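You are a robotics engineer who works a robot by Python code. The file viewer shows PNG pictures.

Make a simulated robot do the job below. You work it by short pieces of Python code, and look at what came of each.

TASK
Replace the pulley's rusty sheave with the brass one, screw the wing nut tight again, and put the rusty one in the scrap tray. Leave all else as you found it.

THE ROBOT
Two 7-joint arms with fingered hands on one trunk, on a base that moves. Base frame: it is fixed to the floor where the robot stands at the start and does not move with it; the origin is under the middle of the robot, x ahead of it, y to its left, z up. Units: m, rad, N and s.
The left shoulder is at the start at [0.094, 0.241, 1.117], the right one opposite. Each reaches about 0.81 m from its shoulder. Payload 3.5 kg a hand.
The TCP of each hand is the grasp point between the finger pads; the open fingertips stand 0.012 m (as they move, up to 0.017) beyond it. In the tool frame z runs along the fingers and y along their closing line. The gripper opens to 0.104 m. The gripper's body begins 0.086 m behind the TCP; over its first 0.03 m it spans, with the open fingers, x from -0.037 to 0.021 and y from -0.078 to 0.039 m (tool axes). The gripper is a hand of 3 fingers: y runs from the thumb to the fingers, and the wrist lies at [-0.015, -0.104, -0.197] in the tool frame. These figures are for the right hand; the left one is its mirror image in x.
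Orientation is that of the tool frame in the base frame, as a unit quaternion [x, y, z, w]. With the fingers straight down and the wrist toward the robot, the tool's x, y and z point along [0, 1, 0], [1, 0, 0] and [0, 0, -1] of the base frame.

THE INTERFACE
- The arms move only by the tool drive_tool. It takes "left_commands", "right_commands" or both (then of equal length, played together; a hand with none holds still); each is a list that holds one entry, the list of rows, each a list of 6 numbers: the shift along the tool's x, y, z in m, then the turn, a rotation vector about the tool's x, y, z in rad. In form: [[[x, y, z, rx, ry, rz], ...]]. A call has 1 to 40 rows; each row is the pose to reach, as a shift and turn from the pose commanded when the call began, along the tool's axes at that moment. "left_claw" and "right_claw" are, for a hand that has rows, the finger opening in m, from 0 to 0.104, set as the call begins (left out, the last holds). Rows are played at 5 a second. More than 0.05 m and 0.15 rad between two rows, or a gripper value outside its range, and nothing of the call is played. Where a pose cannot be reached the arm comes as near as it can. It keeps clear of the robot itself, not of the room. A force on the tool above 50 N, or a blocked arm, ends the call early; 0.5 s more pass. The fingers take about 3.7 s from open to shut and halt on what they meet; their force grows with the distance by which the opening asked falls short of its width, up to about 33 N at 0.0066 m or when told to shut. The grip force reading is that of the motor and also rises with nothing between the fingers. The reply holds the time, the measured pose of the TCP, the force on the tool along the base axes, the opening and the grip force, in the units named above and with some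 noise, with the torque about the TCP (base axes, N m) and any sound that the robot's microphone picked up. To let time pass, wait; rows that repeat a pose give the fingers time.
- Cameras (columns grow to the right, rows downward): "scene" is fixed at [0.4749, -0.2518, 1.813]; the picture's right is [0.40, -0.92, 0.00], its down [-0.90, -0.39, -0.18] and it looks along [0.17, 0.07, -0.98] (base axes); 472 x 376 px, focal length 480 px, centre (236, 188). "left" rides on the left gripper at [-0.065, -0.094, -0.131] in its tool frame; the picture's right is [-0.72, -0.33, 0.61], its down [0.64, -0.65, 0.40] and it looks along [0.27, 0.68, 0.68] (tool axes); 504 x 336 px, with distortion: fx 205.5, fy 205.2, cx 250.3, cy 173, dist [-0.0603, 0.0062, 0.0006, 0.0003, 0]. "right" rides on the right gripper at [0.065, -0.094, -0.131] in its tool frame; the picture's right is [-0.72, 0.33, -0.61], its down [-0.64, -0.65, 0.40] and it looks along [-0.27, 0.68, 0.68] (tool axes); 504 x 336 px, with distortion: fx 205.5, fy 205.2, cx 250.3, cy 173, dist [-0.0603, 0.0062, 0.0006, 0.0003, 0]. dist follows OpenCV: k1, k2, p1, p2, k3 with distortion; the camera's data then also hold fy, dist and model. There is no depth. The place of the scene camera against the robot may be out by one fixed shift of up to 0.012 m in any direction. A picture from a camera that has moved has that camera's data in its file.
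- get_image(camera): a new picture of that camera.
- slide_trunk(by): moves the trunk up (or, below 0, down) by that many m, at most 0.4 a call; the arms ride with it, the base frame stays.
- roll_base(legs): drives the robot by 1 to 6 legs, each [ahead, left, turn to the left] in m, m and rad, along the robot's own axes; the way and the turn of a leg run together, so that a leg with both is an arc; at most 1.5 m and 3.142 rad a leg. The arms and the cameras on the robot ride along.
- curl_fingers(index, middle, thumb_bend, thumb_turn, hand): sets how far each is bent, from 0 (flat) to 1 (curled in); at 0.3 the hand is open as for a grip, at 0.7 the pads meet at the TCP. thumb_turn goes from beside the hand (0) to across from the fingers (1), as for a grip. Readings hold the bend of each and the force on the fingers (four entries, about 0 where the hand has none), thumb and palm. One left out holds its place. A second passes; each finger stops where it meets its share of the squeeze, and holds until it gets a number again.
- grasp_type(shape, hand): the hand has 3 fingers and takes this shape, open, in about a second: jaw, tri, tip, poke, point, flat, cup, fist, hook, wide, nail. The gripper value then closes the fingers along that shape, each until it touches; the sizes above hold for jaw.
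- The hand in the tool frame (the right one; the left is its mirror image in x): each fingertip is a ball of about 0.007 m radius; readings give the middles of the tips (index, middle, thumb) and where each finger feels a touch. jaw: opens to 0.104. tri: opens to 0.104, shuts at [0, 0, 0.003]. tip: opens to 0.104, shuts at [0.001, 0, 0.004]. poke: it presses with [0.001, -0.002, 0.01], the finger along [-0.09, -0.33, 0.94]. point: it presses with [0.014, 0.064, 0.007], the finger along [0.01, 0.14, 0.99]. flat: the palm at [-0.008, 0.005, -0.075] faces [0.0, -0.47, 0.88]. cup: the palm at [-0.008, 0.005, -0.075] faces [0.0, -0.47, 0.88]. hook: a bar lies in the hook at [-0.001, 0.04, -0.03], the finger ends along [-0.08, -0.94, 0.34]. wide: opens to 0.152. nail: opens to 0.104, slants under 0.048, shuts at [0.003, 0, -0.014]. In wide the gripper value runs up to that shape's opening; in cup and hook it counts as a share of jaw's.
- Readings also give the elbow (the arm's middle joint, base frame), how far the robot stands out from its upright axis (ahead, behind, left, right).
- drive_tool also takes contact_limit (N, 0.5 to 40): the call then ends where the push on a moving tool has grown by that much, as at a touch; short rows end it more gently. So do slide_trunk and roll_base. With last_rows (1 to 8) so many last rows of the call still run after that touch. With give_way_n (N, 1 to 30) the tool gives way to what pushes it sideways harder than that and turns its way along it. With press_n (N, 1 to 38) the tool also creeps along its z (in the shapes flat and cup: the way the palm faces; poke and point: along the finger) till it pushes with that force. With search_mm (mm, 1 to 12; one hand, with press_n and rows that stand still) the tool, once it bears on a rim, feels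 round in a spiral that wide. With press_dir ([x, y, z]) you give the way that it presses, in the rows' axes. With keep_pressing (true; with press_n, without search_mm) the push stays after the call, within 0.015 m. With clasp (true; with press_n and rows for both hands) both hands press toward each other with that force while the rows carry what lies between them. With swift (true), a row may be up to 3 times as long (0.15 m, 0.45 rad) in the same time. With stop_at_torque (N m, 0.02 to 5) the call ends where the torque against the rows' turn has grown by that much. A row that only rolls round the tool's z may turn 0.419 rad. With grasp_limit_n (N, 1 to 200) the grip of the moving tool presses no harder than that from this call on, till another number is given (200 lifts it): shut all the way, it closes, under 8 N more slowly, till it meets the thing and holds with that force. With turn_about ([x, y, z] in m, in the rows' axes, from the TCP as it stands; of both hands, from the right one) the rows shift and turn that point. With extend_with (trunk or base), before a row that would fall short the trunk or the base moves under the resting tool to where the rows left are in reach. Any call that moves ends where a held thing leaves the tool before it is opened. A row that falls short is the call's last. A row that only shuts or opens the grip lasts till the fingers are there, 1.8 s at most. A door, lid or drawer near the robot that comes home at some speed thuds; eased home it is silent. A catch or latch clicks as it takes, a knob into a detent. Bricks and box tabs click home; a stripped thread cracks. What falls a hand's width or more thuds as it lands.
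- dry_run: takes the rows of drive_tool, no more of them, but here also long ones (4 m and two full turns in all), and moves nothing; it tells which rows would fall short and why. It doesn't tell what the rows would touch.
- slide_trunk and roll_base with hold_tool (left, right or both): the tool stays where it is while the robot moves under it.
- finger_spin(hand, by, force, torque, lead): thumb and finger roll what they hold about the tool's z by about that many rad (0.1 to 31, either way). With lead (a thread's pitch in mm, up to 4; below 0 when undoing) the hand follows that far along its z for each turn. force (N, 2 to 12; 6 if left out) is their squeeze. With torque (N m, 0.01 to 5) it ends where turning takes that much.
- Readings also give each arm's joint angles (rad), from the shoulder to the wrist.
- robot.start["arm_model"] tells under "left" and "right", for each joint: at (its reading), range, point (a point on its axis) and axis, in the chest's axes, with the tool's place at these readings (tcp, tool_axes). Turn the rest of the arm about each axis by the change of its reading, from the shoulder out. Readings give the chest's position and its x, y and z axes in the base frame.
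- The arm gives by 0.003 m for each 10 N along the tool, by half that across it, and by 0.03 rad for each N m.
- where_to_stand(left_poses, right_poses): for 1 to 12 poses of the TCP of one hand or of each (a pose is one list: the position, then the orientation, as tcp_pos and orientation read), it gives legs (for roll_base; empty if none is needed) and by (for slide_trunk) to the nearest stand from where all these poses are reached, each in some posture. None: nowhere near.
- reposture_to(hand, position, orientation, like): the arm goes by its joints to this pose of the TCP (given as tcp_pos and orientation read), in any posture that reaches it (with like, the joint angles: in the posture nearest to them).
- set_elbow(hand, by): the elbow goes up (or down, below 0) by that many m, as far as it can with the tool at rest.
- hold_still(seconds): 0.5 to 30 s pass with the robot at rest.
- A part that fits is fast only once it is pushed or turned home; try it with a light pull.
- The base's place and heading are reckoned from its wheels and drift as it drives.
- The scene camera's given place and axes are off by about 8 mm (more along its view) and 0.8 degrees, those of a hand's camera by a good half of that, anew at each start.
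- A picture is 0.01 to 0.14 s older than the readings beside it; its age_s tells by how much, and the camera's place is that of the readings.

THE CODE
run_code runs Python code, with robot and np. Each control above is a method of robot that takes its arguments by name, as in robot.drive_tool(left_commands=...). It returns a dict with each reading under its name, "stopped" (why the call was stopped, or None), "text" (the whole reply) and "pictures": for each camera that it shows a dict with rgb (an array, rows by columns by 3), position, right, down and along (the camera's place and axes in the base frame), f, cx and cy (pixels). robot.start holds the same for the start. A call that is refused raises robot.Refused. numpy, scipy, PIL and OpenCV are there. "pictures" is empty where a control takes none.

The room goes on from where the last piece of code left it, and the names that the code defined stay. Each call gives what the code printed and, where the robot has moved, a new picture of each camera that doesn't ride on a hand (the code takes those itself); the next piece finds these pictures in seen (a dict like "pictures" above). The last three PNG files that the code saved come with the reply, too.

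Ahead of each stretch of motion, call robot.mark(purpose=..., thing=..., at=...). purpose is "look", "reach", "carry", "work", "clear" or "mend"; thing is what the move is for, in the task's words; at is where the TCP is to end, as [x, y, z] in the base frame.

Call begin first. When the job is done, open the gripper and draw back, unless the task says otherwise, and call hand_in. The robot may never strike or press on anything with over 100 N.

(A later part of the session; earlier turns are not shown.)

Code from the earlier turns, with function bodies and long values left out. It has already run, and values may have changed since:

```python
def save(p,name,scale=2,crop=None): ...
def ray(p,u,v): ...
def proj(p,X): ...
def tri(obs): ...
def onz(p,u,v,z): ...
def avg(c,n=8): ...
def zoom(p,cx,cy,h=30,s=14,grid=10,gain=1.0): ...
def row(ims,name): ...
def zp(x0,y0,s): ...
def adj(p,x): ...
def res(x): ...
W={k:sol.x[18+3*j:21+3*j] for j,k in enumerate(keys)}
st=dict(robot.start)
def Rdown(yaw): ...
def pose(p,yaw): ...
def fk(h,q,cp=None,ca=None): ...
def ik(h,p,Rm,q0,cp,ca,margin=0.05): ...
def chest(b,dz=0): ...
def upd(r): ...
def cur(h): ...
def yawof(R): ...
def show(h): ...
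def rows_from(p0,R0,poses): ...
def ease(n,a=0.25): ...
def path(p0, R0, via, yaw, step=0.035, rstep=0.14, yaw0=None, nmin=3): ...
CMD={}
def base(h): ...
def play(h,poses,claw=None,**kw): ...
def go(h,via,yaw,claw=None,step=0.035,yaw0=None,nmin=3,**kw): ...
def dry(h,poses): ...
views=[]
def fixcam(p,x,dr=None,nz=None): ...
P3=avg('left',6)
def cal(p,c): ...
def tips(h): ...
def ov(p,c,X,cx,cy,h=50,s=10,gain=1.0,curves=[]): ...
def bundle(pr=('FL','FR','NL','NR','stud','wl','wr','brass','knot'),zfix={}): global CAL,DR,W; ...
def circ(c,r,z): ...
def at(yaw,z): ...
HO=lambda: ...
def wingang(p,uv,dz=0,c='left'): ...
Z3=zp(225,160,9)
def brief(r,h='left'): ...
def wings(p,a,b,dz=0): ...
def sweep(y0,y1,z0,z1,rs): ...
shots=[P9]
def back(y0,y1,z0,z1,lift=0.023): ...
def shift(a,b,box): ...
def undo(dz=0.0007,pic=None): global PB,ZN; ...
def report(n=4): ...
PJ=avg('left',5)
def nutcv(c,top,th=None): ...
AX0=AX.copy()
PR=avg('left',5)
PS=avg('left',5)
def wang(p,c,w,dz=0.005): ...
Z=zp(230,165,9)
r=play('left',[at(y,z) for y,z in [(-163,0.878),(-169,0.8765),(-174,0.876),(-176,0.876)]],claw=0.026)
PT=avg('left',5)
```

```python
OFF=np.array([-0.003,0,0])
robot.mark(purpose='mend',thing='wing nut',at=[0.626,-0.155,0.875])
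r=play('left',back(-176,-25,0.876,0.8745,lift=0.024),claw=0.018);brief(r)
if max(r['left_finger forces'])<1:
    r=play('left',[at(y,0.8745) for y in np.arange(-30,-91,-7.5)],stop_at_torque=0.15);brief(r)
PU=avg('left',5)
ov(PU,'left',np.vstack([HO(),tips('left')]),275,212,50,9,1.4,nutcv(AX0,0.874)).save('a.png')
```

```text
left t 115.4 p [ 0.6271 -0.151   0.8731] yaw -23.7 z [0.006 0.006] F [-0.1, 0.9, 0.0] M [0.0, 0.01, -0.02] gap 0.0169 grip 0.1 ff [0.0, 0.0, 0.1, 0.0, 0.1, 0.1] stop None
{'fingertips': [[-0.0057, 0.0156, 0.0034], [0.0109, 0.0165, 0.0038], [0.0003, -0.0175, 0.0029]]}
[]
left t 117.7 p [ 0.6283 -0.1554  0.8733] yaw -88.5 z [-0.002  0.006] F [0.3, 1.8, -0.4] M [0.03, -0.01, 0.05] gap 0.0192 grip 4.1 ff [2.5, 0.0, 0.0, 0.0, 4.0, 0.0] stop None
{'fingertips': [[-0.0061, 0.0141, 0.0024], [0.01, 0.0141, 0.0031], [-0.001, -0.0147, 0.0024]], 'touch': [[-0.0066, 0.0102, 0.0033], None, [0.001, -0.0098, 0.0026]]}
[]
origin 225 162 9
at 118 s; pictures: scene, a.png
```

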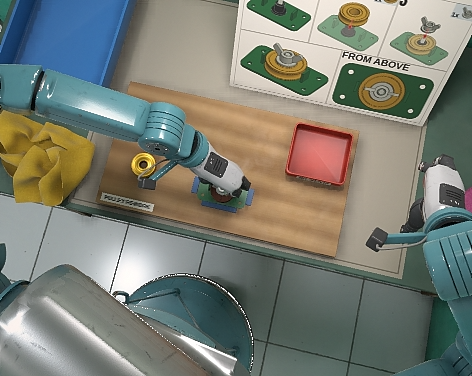

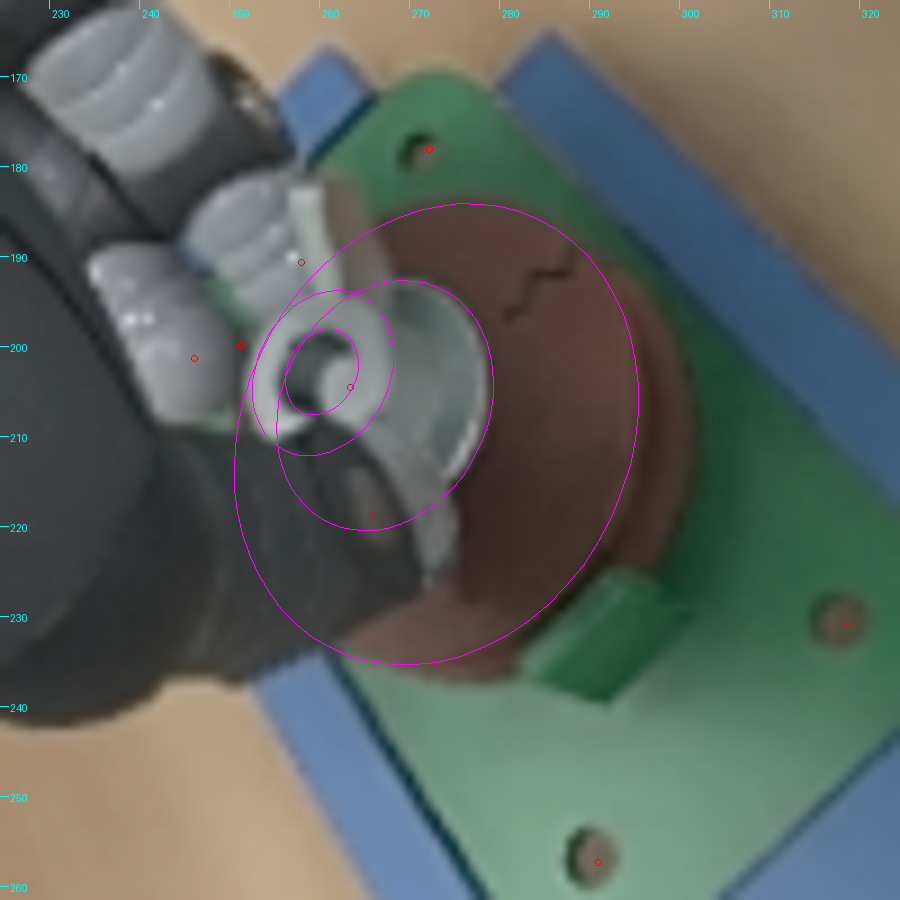

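```python
CMD['left']=None
robot.mark(purpose='mend',thing='wing nut',at=[0.624,-0.158,0.8745])
r=play('left',sweep(-88.5,-182,0.8745,0.8745,0.28));brief(r)
PV=avg('left',5)
pz=[]
for y,o in [(-178,-0.0025),(-170,-0.001),(-157,0.0),(-144,0.001),(-131,0.002),(-123,0.0035),(-115,0.005)]:
    OFF=np.array([o,0,0]);pz.append(at(y,0.8748))
robot.mark(purpose='work',thing='wing nut',at=[0.628,-0.158,0.875])
pz+=[at(y,0.8748) for y in list(np.linspace(-115,15,11)[1:])+[23,28]]
r=play('left',pz,claw=0.021);brief(r)
PW=avg('left',5)
row([ov(p,'left',HO(),275,210,45,9,1.4,nutcv(AX0,0.874)) for p in (PV,PW)],'a.png')
```

```text
left t 119.7 p [ 0.6237 -0.1578  0.8738] yaw 177.6 z [-0.002 -0.007] F [-0.5, -0.4, -1.4] M [0.0, 0.01, 0.06] gap 0.0157 grip 0.3 ff [1.5, 0.0, 0.1, 0.0, 1.3, 0.1] stop None
{'fingertips': [[-0.0063, 0.0149, 0.0037], [0.0105, 0.0144, 0.0041], [-0.0007, -0.0163, 0.0031]], 'touch': [[-0.0101, 0.0108, 0.0041], None, [0.0041, -0.0116, 0.003]]}
[]
left t 123.9 p [ 0.626  -0.1571  0.8731] yaw 27.9 z [ 0.003 -0.007] F [1.6, -0.7, -1.4] M [-0.02, 0.02, 0.0] gap 0.0204 grip 0.1 ff [0.1, 1.7, 0.0, 0.0, 0.2, 0.0] stop None
{'fingertips': [[-0.0057, 0.0178, 0.0033], [0.0103, 0.0172, 0.0022], [0.001, -0.0187, 0.0036]], 'touch': [None, [0.0136, 0.0136, 0.0035], None]}
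[]
origin 230 165 9
origin 230 165 9
at 124 s; pictures: scene, a.png
```

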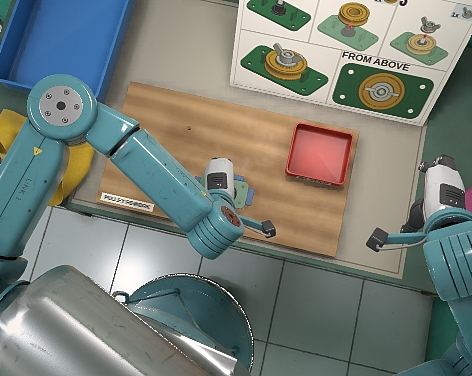

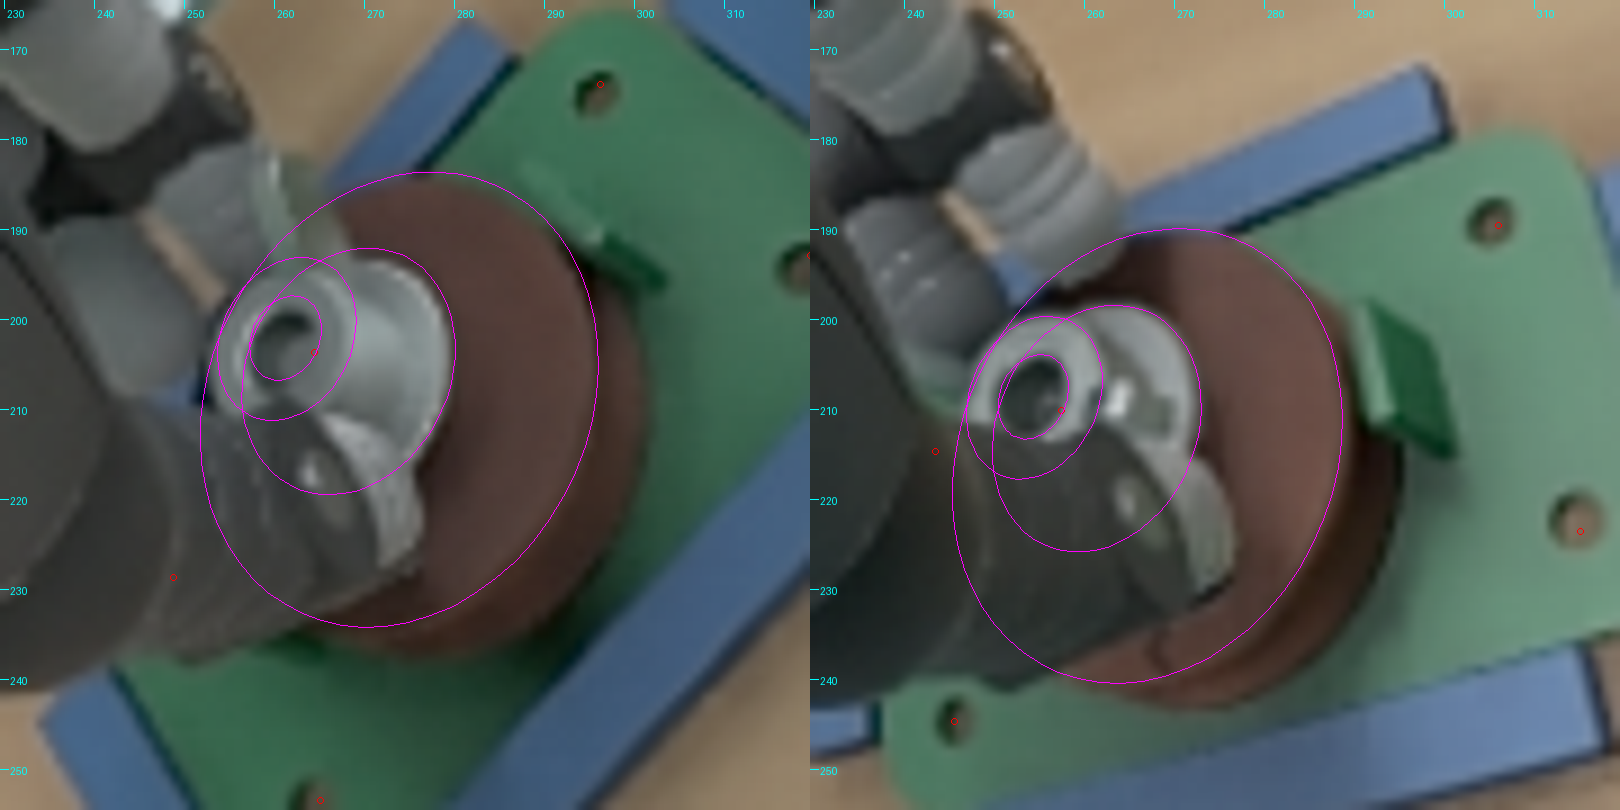

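```python
dry('left',[at(y,0.8752) for y in [40,50,58,66]])
r=play('left',[at(y,0.8752) for y in [32,37,42,47,52,56]],claw=0.017,stop_at_torque=0.1);brief(r)
PX=avg('left',5)
row([zoom(PX,265,210,30,13,gain=1.4),ov(PX,'left',HO(),275,210,45,9,1.4,nutcv(AX0,0.874))],'a.png')
```

```text
every row is in reach
left fingertips at the last pose, as now bent (base frame): [[0.641, -0.143, 0.871], [0.626, -0.137, 0.872], [0.62, -0.174, 0.872]]
left t 126.0 p [ 0.6271 -0.1566  0.8746] yaw 55.7 z [-0.002  0.001] F [0.1, -0.1, -0.2] M [0.0, 0.06, 0.02] gap 0.0154 grip 0.0 ff [0.0, 0.1, 0.1, 0.1, 0.1, 0.0] stop stopped in row 6 (left hand): the held thing left the tool; the commanded pose is now the measured one
{'fingertips': [[-0.006, 0.0152, 0.004], [0.0101, 0.0162, 0.0042], [-0.0003, -0.0169, 0.0027]]}
['stopped in row 6 (left hand): the held thing left the tool; the commanded pose is now the measured one']
origin 230 165 9
at 126 s; pictures: scene, a.png
```

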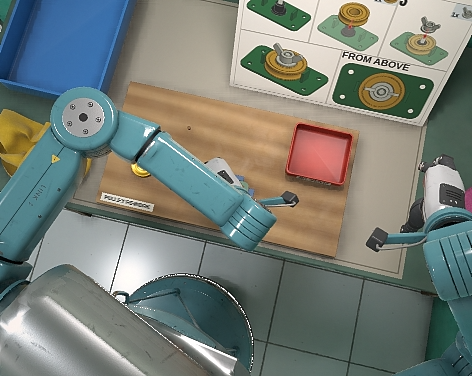

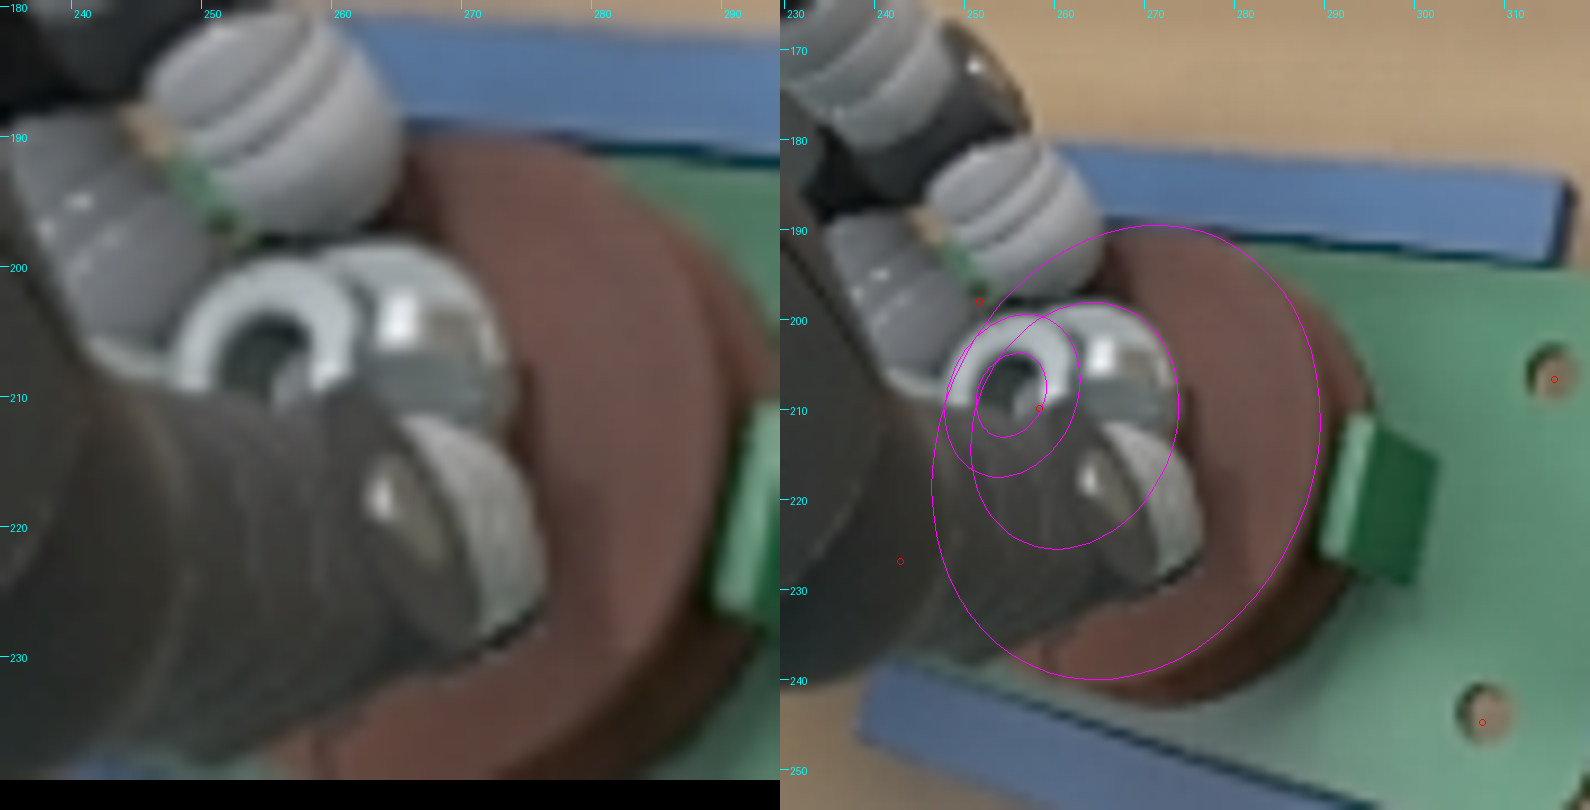

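```python
Z=zp(235,180,13);print(wang(PX,Z(268,370),Z(398,318)))
robot.mark(purpose='reach',thing='wing nut',at=[0.620,-0.150,0.875])
CMD['left']=None;pz=[]
for y,o in [(54,0.004),(49,0.0),(44,-0.005),(42,-0.007)]:
    OFF=np.array([o,-0.0005,0]);pz.append(at(y,0.8752))
r=play('left',pz,claw=0.022,grasp_limit_n=6);brief(r);print(r['left_bend'])
PY=avg('left',5)
p,R=cur('left');print('axis in tool',R.inv().apply(AX0+[0,0,0.874]-p).round(4))
row([zoom(PY,272,205,30,13,gain=1.4),ov(PY,'left',np.vstack([HO(),tips('left')]),275,210,45,9,1.4,nutcv(AX0,0.874))],'a.png')
```

```text
(np.float64(-67.2), np.float64(0.0156))
left t 127.2 p [ 0.6199 -0.1491  0.8749] yaw 41.9 z [ 0.001 -0.003] F [0.1, -0.2, -1.1] M [0.02, 0.03, 0.01] gap 0.0213 grip 0.1 ff [0.0, 0.0, 0.0, 0.1, 0.0, 0.0] stop None
{'fingertips': [[-0.0063, 0.0173, 0.0047], [0.011, 0.018, 0.004], [0.0002, -0.0188, 0.003]]}
[]
[0.61, 0.62, 0.62, 1.0]
axis in tool [-0.0073 -0.0007  0.0009]
origin 230 165 9
at 127 s; pictures: scene, a.png
```

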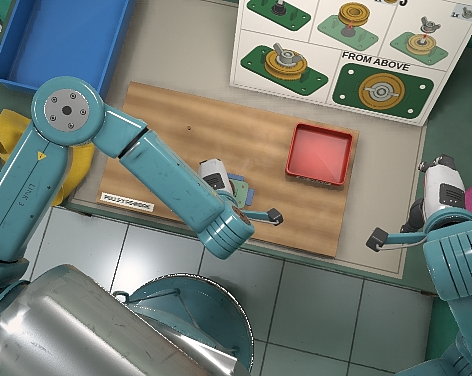

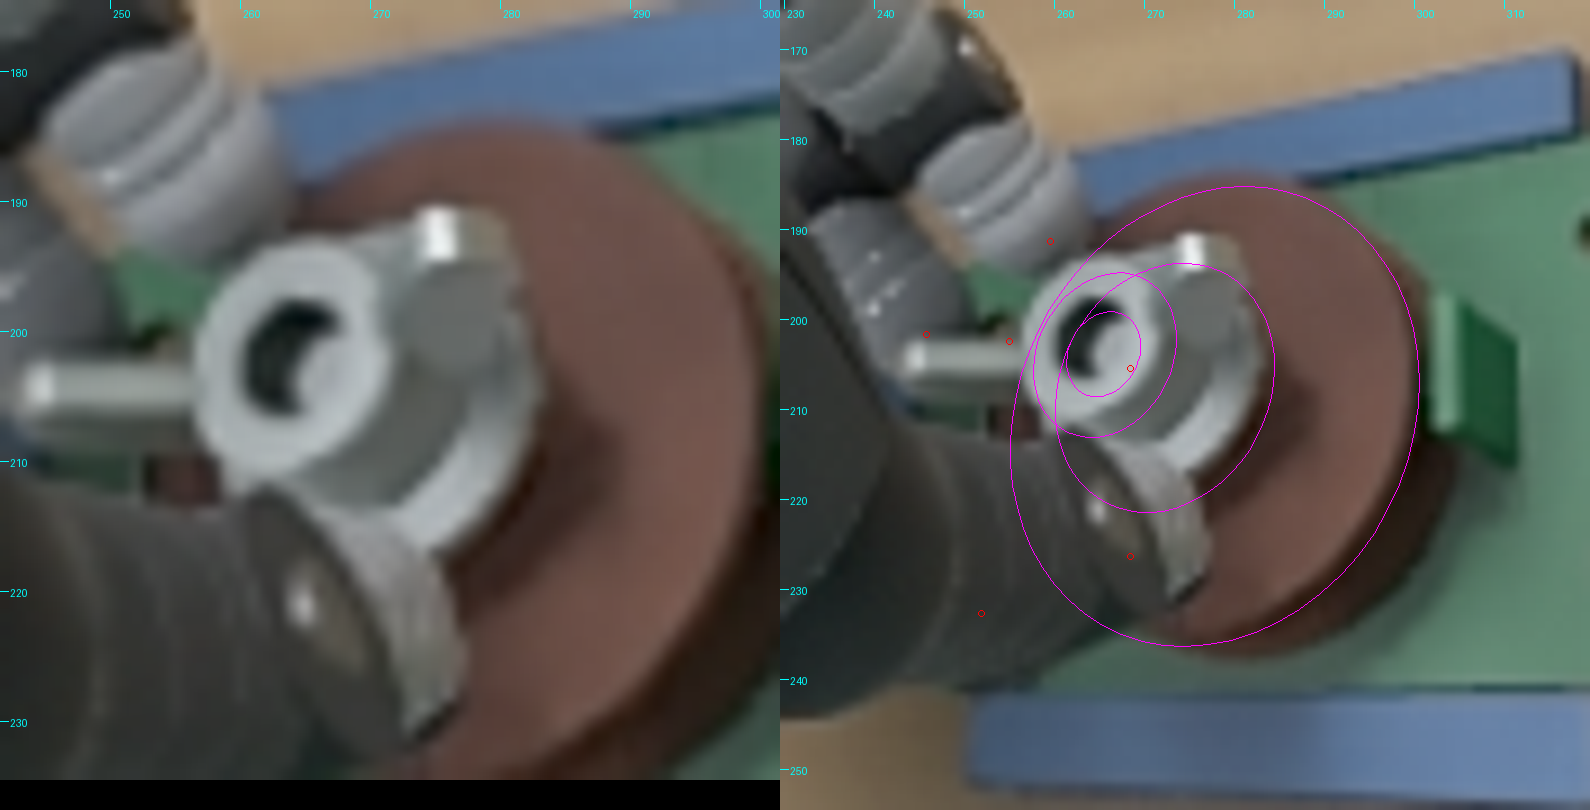

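```python
Z=zp(242,175,13);print(wings(PY,Z(40,385),Z(437,235),0.005))
r=upd(robot.curl_fingers(hand='left',thumb_turn=0.93));show('left');brief(r);print(r['left_bend'])
if -0.0105<r['left_fingertips'][2][0]<-0.005:
    r=upd(robot.curl_fingers(hand='left',index=0.73,thumb_bend=0.73));show('left');brief(r);print(r['left_bend'])
PZ=avg('left',5)
row([zoom(PZ,272,205,30,13,gain=1.4),ov(PZ,'left',np.vstack([HO(),tips('left')]),275,210,45,9,1.4,nutcv(AX0,0.874))],'a.png')
```

```text
(np.float64(111.3), np.float64(0.0322), array([ 0.6266, -0.1527,  0.8812]))
left t 128.3 p [ 0.6199 -0.1493  0.875 ] yaw 41.9 z [ 0.002 -0.001] F [0.1, 0.3, 0.1] M [0.05, 0.0, 0.03] gap 0.0234 grip 0.1 ff [0.0, 0.0, 0.1, 0.0, 0.0, 0.0] stop None
{'mean force': [0.21, -0.26, 0.2], 'fingertips': [[-0.0063, 0.0173, 0.0047], [0.011, 0.018, 0.004], [-0.007, -0.0197, 0.0032]]}
[]
[0.61, 0.62, 0.61, 0.97]
left t 129.5 p [ 0.62   -0.1511  0.8747] yaw 41.9 z [ 0.001 -0.003] F [-1.6, -0.3, 0.1] M [-0.02, -0.01, 0.01] gap 0.0122 grip 3.2 ff [2.8, 0.0, 0.0, 0.1, 4.1, 0.0] stop None
{'mean force': [-0.29, -0.2, -0.2], 'fingertips': [[-0.0056, 0.0126, 0.0042], [0.011, 0.018, 0.004], [-0.0089, -0.0129, 0.0036]], 'touch': [[-0.0065, 0.0078, 0.0039], None, [-0.0096, -0.0074, 0.0046]]}
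[]
[0.65, 0.62, 0.67, 0.96]
origin 230 165 9
at 129 s; pictures: scene, a.png
```

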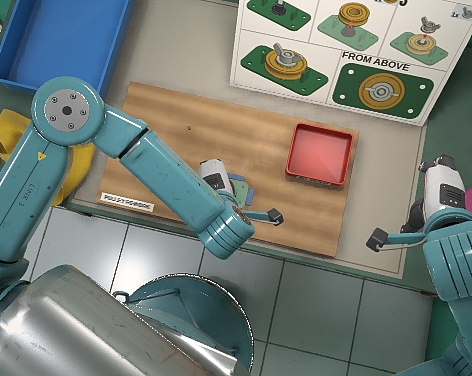

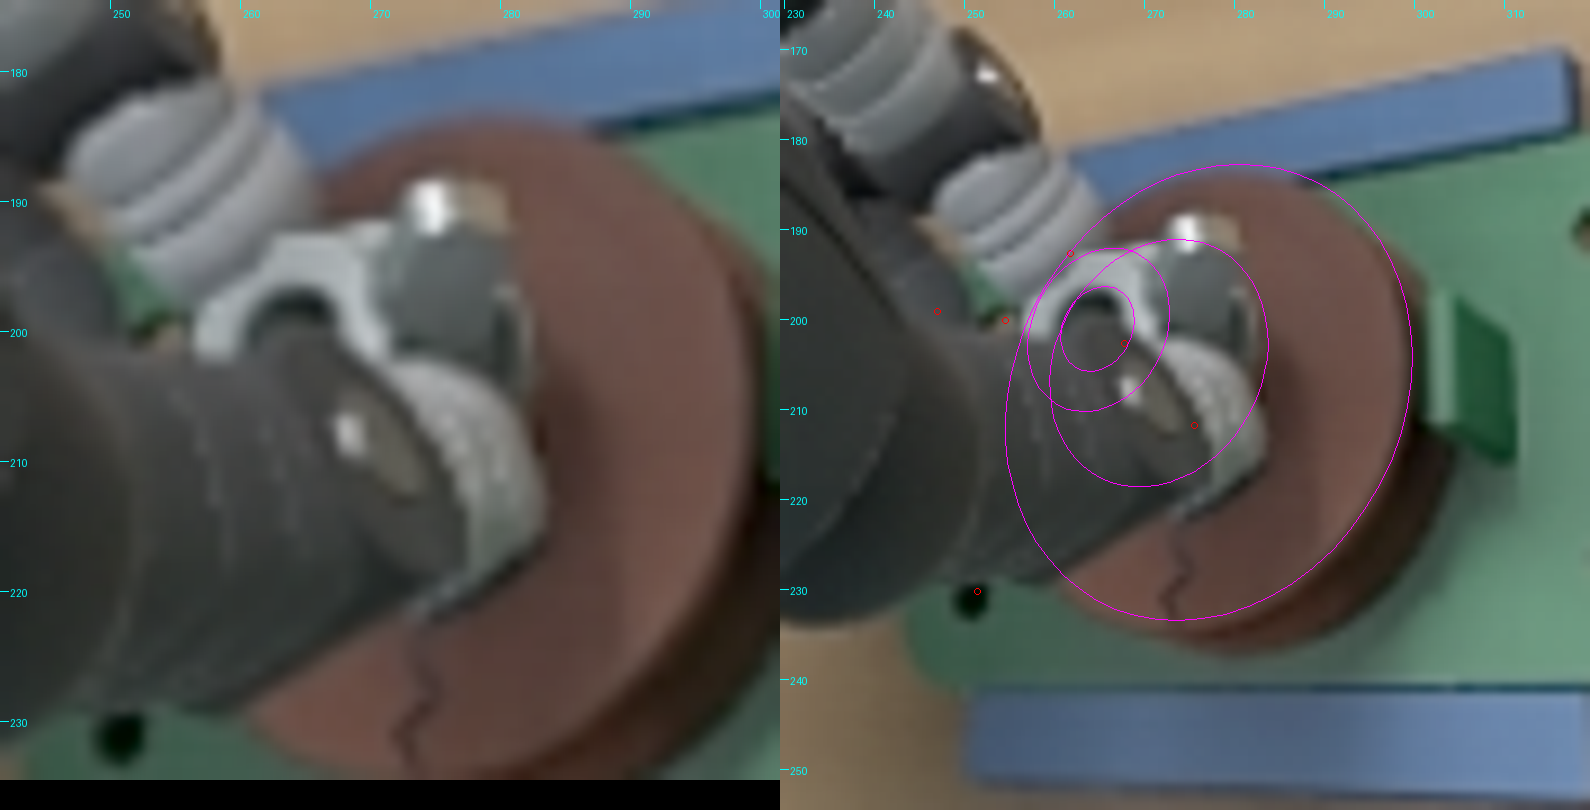

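```python
robot.mark(purpose='carry',thing='wing nut',at=[0.620,-0.150,0.90])
r=play('left',[at(y,z) for y,z in [(43,0.8762),(44.5,0.8777),(46,0.8792)]]);brief(r)
PA=avg('left',5)
row([zoom(PA,272,205,30,13,gain=1.4),ov(PA,'left',np.vstack([HO(),tips('left')]),280,210,45,9,1.4,nutcv(AX0,0.878))],'a.png')
```

```text
left t 130.4 p [ 0.6195 -0.1499  0.8796] yaw 45.8 z [-0.001 -0.002] F [-1.2, -0.7, -1.3] M [0.02, 0.0, 0.01] gap 0.0122 grip 3.7 ff [3.2, 0.0, 0.1, 0.0, 3.9, 0.0] stop None
{'fingertips': [[-0.0068, 0.0128, 0.0041], [0.011, 0.018, 0.004], [-0.0089, -0.0129, 0.0036]], 'touch': [[-0.0067, 0.0075, 0.0035], None, [-0.0093, -0.0064, 0.0036]]}
[]
origin 235 165 9
at 130 s; pictures: scene, a.png
```

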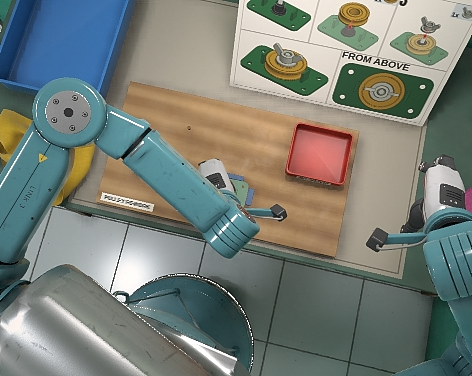

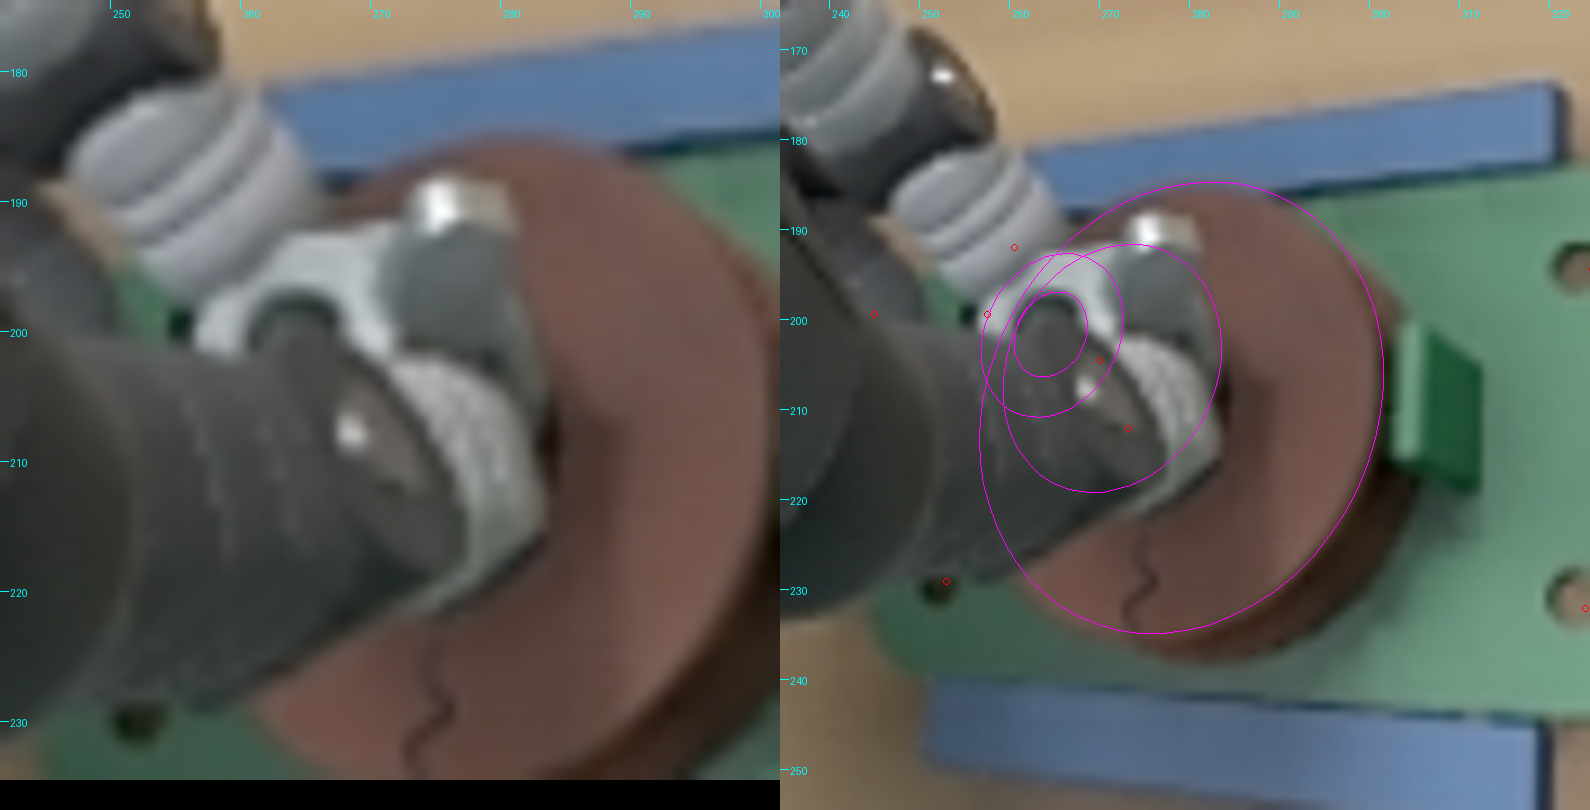

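```python
NUT_OFF=OFF.copy()
r=play('left',[at(46,z) for z in [0.881,0.8835,0.887,0.893,0.90]]);brief(r)
PA2=avg('left',5);SA2=dict(st)
ok=r['stopped'] is None and r['left_finger forces'][0]>1.5
ov(PA2,'left',np.vstack([HO(),tips('left')]),285,212,45,10,1.4,nutcv(AX0,0.899)).save('a.png')
def resample(p0,R0,via,yaw,n): return path(p0,R0,via,yaw,step=1,rstep=10,nmin=n)
def play2(L,R,lc=None,rc=None,**kw):
    a=dict(left_commands=[rows_from(*base('left'),L)],right_commands=[rows_from(*base('right'),R)])
    if lc is not None:a['left_claw']=lc
    if rc is not None:a['right_claw']=rc
    r=upd(robot.drive_tool(**a,**kw))
    CMD['left'],CMD['right']=(L[-1],R[-1]) if r['stopped'] is None else (None,None)
    show('left');show('right');return r
LP=resample(*base('left'),[[0.625,-0.13,0.98],[0.65,0.19,0.98]],-20,17)
RP=resample(*base('right'),[[0.63,-0.20,1.0],[0.6245,-0.156,0.915]],10,17)
print(robot.dry_run(left_commands=[rows_from(*base('left'),LP)],right_commands=[rows_from(*base('right'),RP)])['text'])
```

```text
left t 131.9 p [ 0.6194 -0.1503  0.8985] yaw 45.8 z [ 0.001 -0.003] F [-0.1, -0.1, 0.1] M [0.01, -0.01, -0.02] gap 0.0122 grip 3.3 ff [3.5, 0.0, 0.0, 0.0, 3.5, 0.0] stop None
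{'fingertips': [[-0.0068, 0.0145, 0.0045], [0.011, 0.018, 0.004], [-0.01, -0.013, 0.0038]], 'touch': [[-0.0067, 0.0085, 0.004], None, [-0.0084, -0.0071, 0.004]]}
[]
origin 240 167 10
every row is in reach
left fingertips at the last pose, as now bent (base frame): [[0.661, 0.179, 0.975], [0.671, 0.195, 0.975], [0.635, 0.186, 0.975]]
right fingertips at the last pose, as now bent (base frame): [[0.681, -0.14, 0.912], [0.684, -0.157, 0.911], [0.566, -0.167, 0.913]]
at 132 s; pictures: scene, a.png
```

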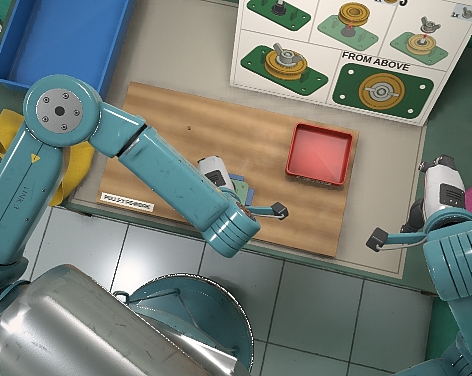

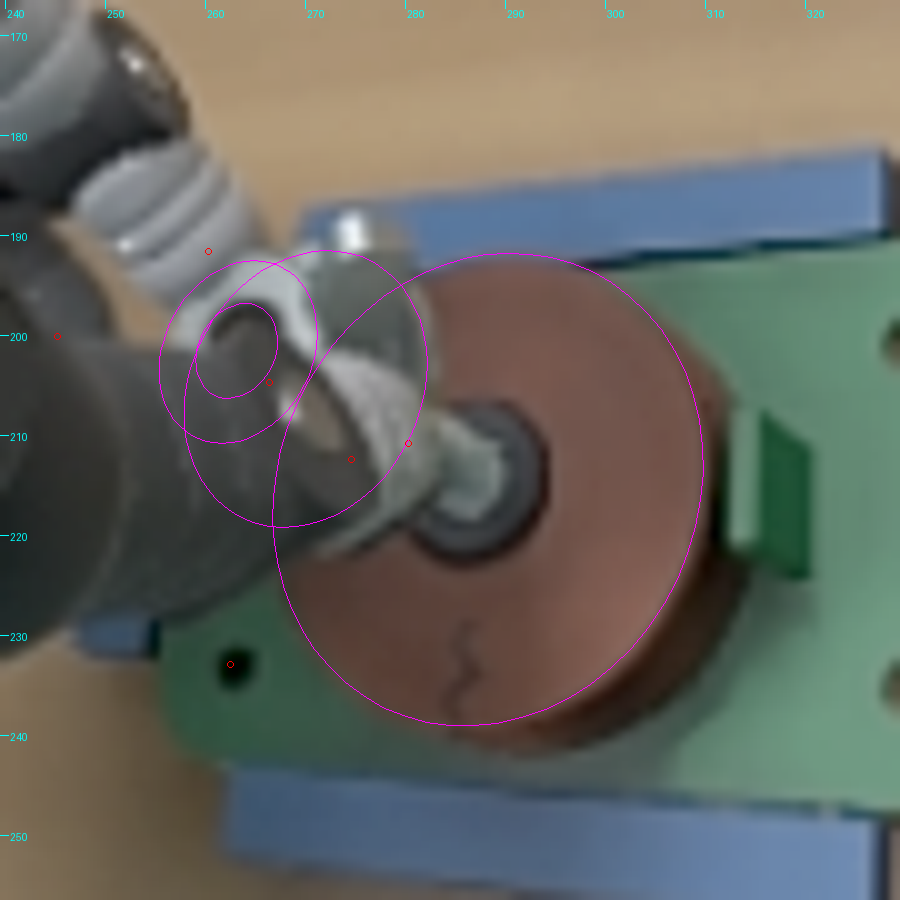

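```python
robot.mark(purpose='reach',thing='rusty sheave',at=[0.6245,-0.156,0.853])
r=play2(LP,RP,rc=0.066);brief(r);brief(r,'right')
R1=avg('right',6);L1=avg('left',4)
save(R1,'r.png',2)
u=proj(cal(R1,'right'),W['stud'])[0]
ov(R1,'right',np.vstack([HO(),tips('right')]),u[0]-5,u[1],55,9,1.3).save('a.png')
row([zoom(PA2,268,203,22,12,gain=1.4),zoom(L1,268,203,22,12,gain=1.4)],'b.png')
```

```text
left t 135.7 p [0.6507 0.1916 0.9803] yaw -20.0 z [ 0.001 -0.002] F [-0.1, 0.2, -0.8] M [-0.01, -0.03, -0.02] gap 0.0121 grip 3.4 ff [3.5, 0.0, 0.1, 0.0, 3.5, 0.0] stop None
right t 135.7 p [ 0.6243 -0.1572  0.9132] yaw 9.8 z [0.004 0.002] F [-0.3, 0.3, -0.3] M [0.0, 0.01, 0.0] gap 0.0648 grip 0.0 ff [0.0, 0.1, 0.0, 0.0, 0.0, 0.1] stop None
{'fingertips': [[-0.0068, 0.0145, 0.0045], [0.011, 0.018, 0.004], [-0.01, -0.013, 0.0038]], 'touch': [[-0.0067, 0.0088, 0.0041], None, [-0.0092, -0.0069, 0.0049]]}
[]
{'fingertips': [[0.0065, 0.0401, 0.0038], [-0.011, 0.0401, 0.0043], [0.0001, -0.0399, 0.0023]]}
[]
origin 157 174 9
at 136 s; pictures: scene, r.png, a.png, b.png
```

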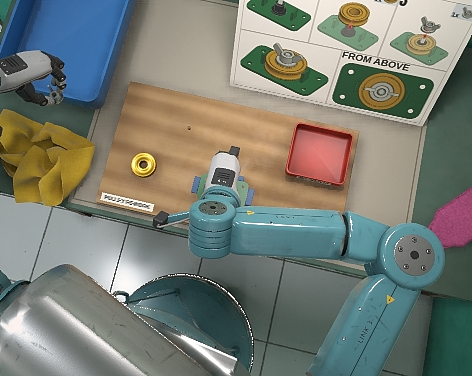

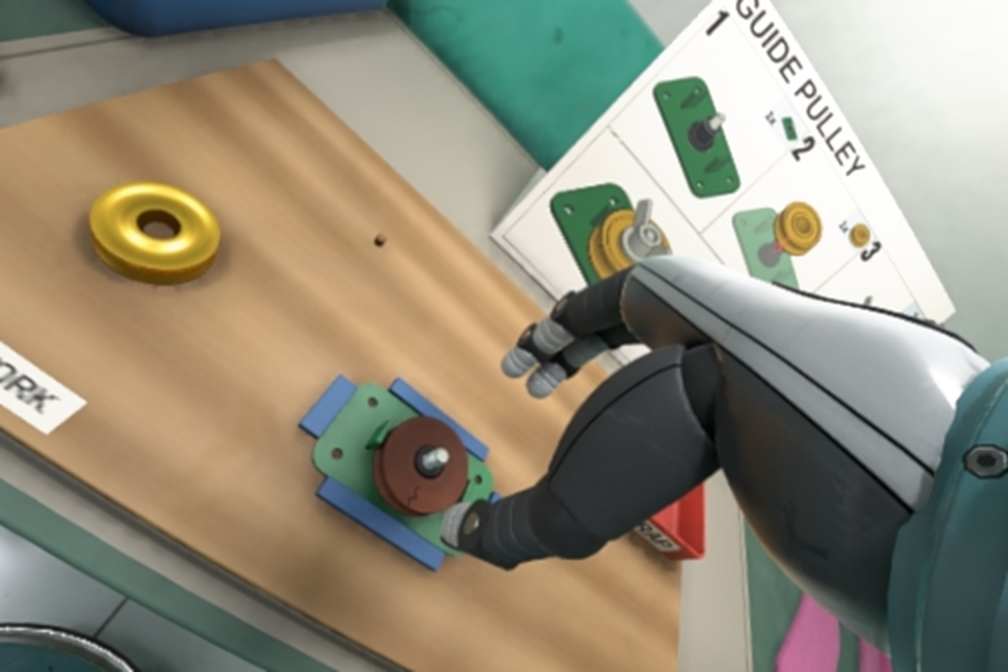

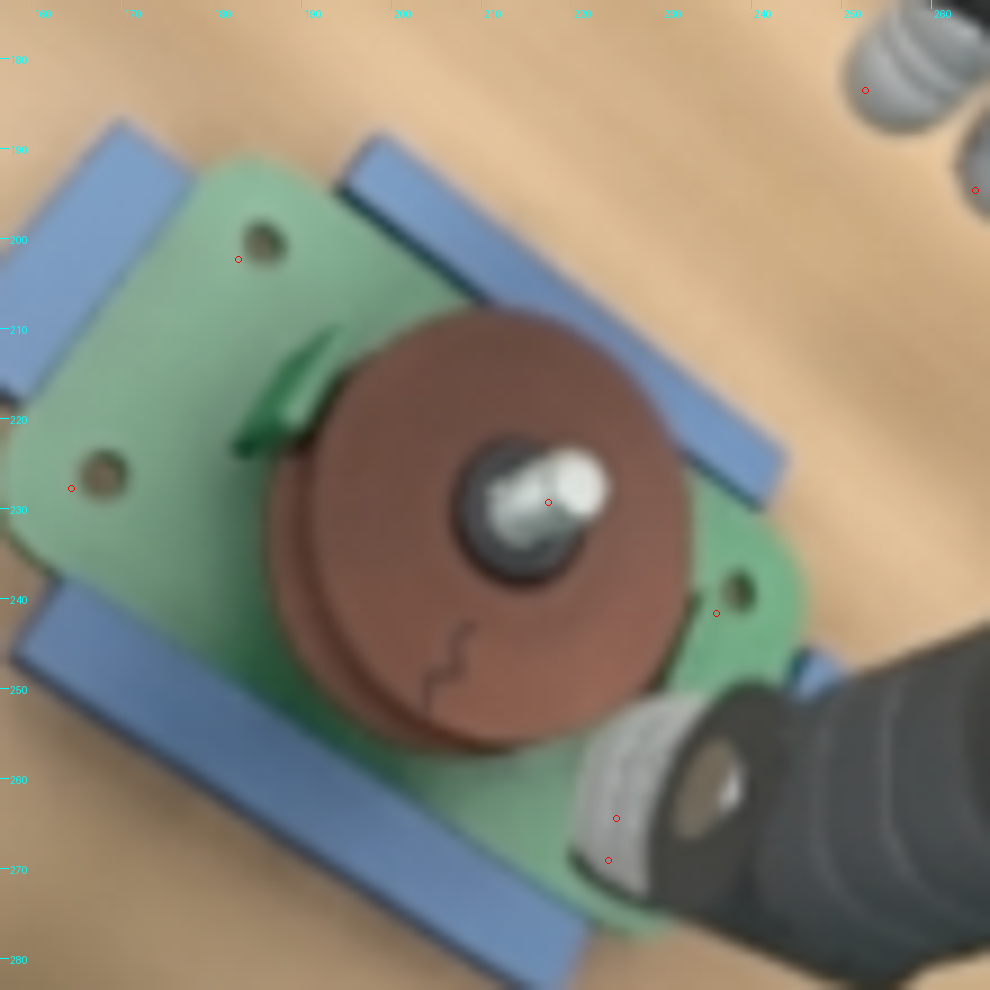

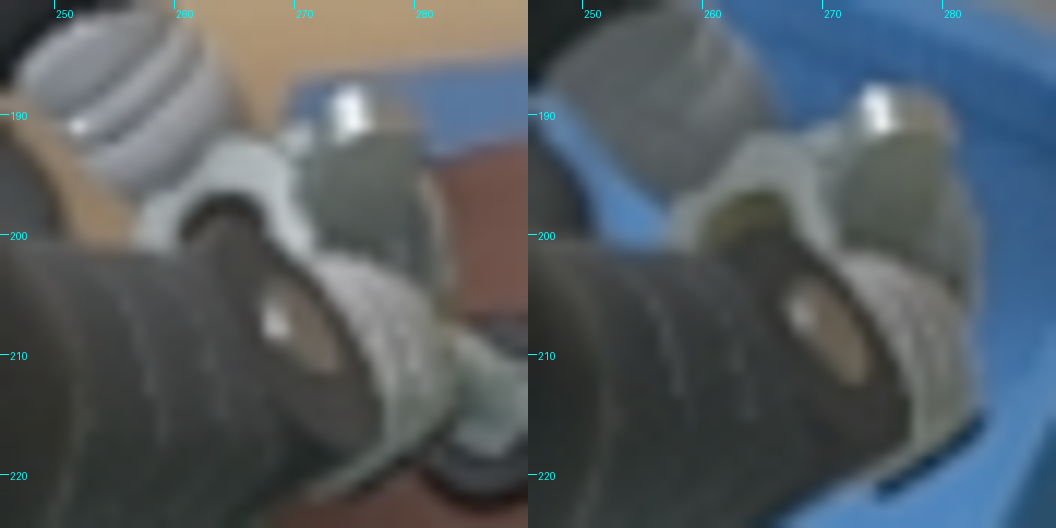

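```python
Z=zp(157,174,9);F2=zp(0,0,2)
views.append(('right',R1,False,dict(FL=Z(264,243),NL=Z(104,474),FR=Z(738,592),stud=Z(579,483),knot=F2(379.5,240),brass=F2(159,224))))
known=[(len(views)-1,tips('right')[0],Z(903,76))]
bundle(zfix={'stud':(0.8693,0.0005)})
print('stop top',tri([(cal(P3,'left'),*Z3(622,122)),(cal(R1,'right'),*Z(10,648))]))
print('board',W['bFL'],W['bNR'])
B=W['brass']
cv=[circ(B,0.0245,B[2]),circ(B,0.008,B[2]),circ(B,0.0245,B[2]-0.012)]
cs=[circ(W['stud'],0.0245,0.8557),circ(W['stud'],0.008,0.8557),circ(W['stud'],0.0245,0.8437)]
row([ov(R1,'right',[],78,116,40,9,1.2,cv),ov(R1,'right',HO(),210,230,40,9,1.3,cs)],'a.png')
ov(P3,'left',[],452,110,48,9,1.3,cv).save('b.png')
```

```text
cost 46.306761126063535 135 drift [ 0.0009 -0.0015  0.0002]
{'scene': array([-0.0055,  0.004 ,  0.0077,  0.0014,  0.0018,  0.0137]), 'left': array([-0.0051,  0.0039, -0.0104, -0.0032,  0.0099,  0.0044]), 'right': array([-0.004 , -0.0029, -0.0002,  0.0068,  0.0039,  0.005 ])}
FL [ 0.6347 -0.1134  0.839 ] [0.0004 0.0004 0.0007]
FR [ 0.6479 -0.1899  0.8394] [0.0005 0.0005 0.0007]
NL [ 0.6012 -0.1191  0.8391] [0.0004 0.0004 0.0006]
NR [ 0.6139 -0.1956  0.839 ] [0.0005 0.0005 0.0009]
stud [ 0.6246 -0.1545  0.869 ] [0.0004 0.0004 0.0005]
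wl [ 0.6215 -0.1381  0.8761] [0.0004 0.0004 0.0006]
wr [ 0.627  -0.1703  0.876 ] [0.0005 0.0004 0.0006]
brass [0.6116 0.0153 0.8496] [0.0006 0.0007 0.001 ]
knot [ 0.7212 -0.0372  0.8391] [0.0005 0.0005 0.0009]
stop top (array([ 0.58135366, -0.12472979,  0.84170061]), [0.0003, 0.0003])
board [0.76969947 0.12003096 0.83628481] [ 0.58902508 -0.41510525  0.83329361]
origin 38 76 9
origin 170 190 9
origin 404 62 9
at 136 s; pictures: a.png, b.png
```

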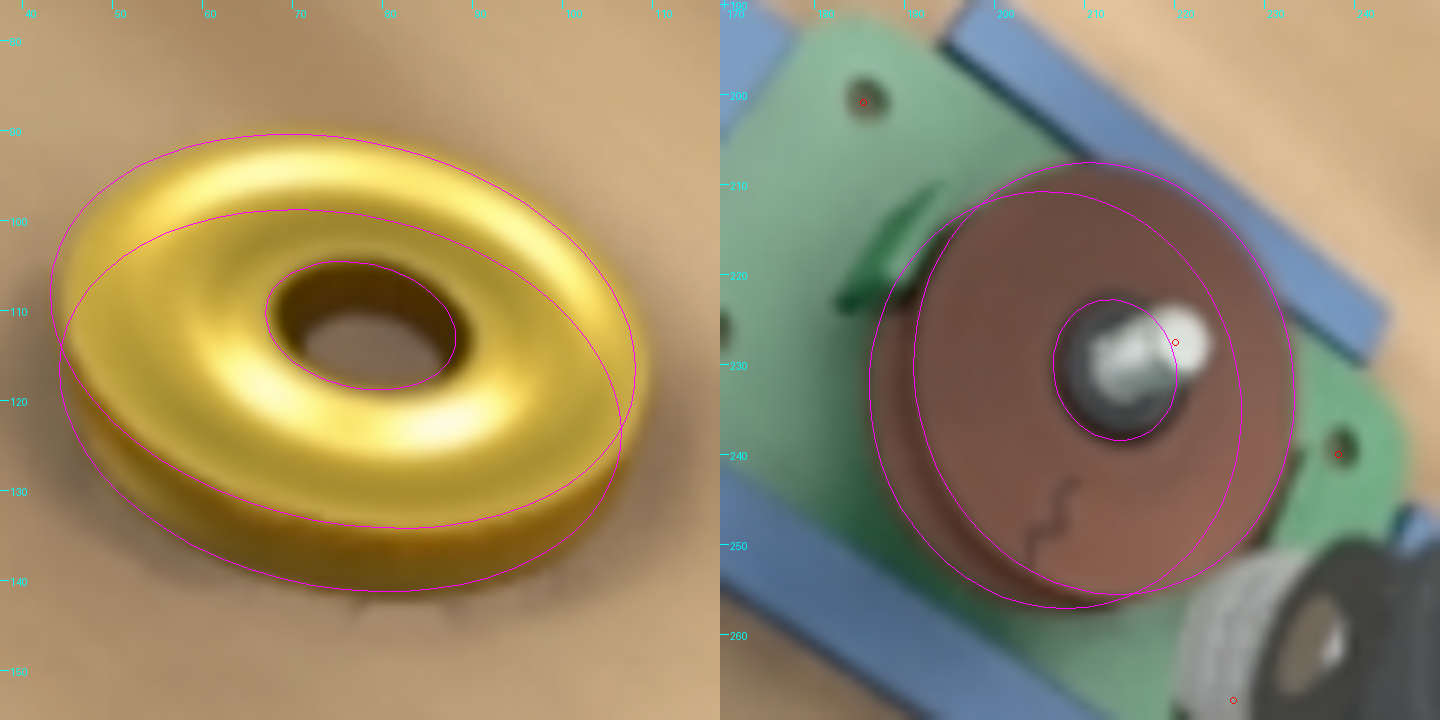

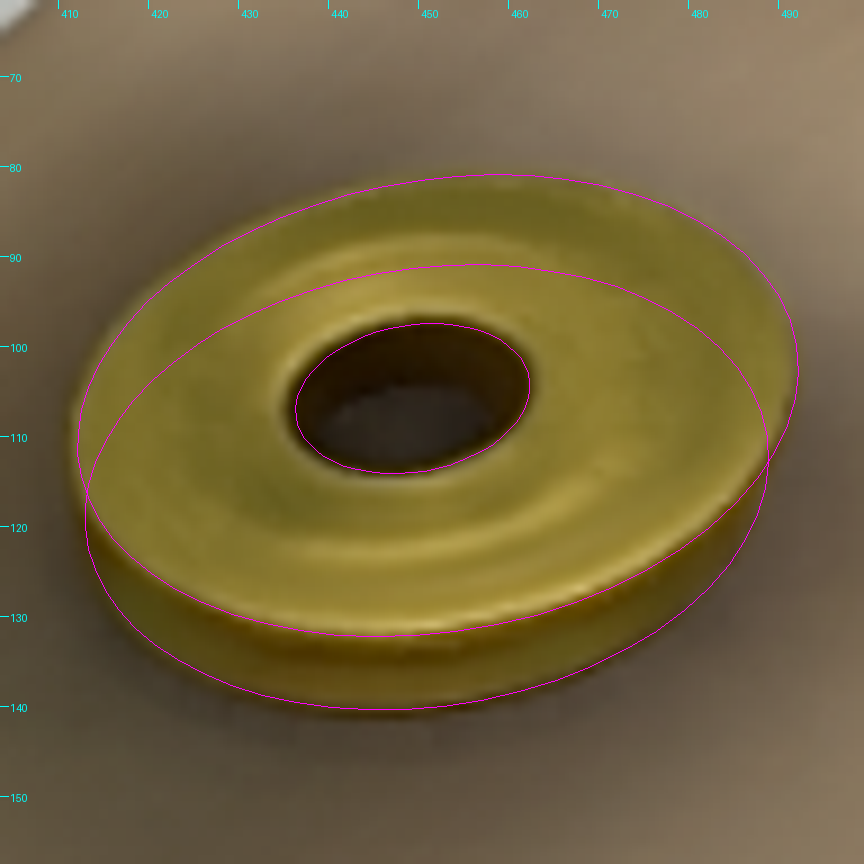

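```python
SX=np.array([0.6245,-0.1547,0]);RO=np.array([-0.0015,0,0])
def rat(c,yaw,z,off=None): R=Rdown(yaw);return (np.array([c[0],c[1],z])-R.apply(RO if off is None else off),R)
p1,_=rat(SX,10,0.855)
pm,_=cur('right');CMD['right']=(0.3*CMD['right'][0]+0.7*pm,Rdown(10))
robot.mark(purpose='reach',thing='rusty sheave',at=[float(v) for v in p1])
r=go('right',[p1+[0,0,0.02],p1],10,claw=0.061,step=0.014);brief(r,'right')
R2=avg('right',4)
if max(r['right_finger forces'])<1:
    r=play('right',[CMD['right']],claw=0.0,grasp_limit_n=8);brief(r,'right');show('left')
R3=avg('right',4)
row([ov(p,'right',np.vstack([HO(),tips('right')]),240,208,45,9,1.3,cs) for p in(R2,R3)],'a.png')
```

```text
right t 137.2 p [ 0.6247 -0.154   0.8545] yaw 10.1 z [0.003 0.   ] F [-1.1, 0.3, -0.6] M [-0.01, 0.01, 0.01] gap 0.0604 grip 0.0 ff [0.0, 0.0, 0.0, 0.0, 0.0, 0.0] stop None
{'fingertips': [[0.0058, 0.0379, 0.0042], [-0.011, 0.0381, 0.0042], [-0.0005, -0.0377, 0.0034]]}
[]
right t 139.0 p [ 0.625  -0.1536  0.8549] yaw 10.1 z [0.004 0.002] F [1.4, 1.9, 0.0] M [-0.01, -0.02, -0.01] gap 0.0403 grip 7.9 ff [5.6, 3.4, 0.0, 0.0, 7.0, 0.0] stop None
{'mean force': [0.48, 0.28, 0.06], 'fingertips': [[0.0061, 0.0265, 0.004], [-0.0119, 0.0263, 0.0041], [0.0002, -0.0325, 0.0024]], 'touch': [[0.0045, 0.0206, 0.0038], [-0.0107, 0.0209, 0.0042], [-0.0008, -0.0276, 0.0021]]}
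[]
left t 139.0 p [0.6508 0.1914 0.9801] yaw -20.0 z [0. 0.] F [0.8, -0.3, -0.1] M [0.02, -0.02, 0.03] gap 0.0121 grip 4.0 ff [3.5, 0.0, 0.1, 0.0, 3.5, 0.0] stop None
origin 195 163 9
origin 195 163 9
at 139 s; pictures: scene, a.png
```

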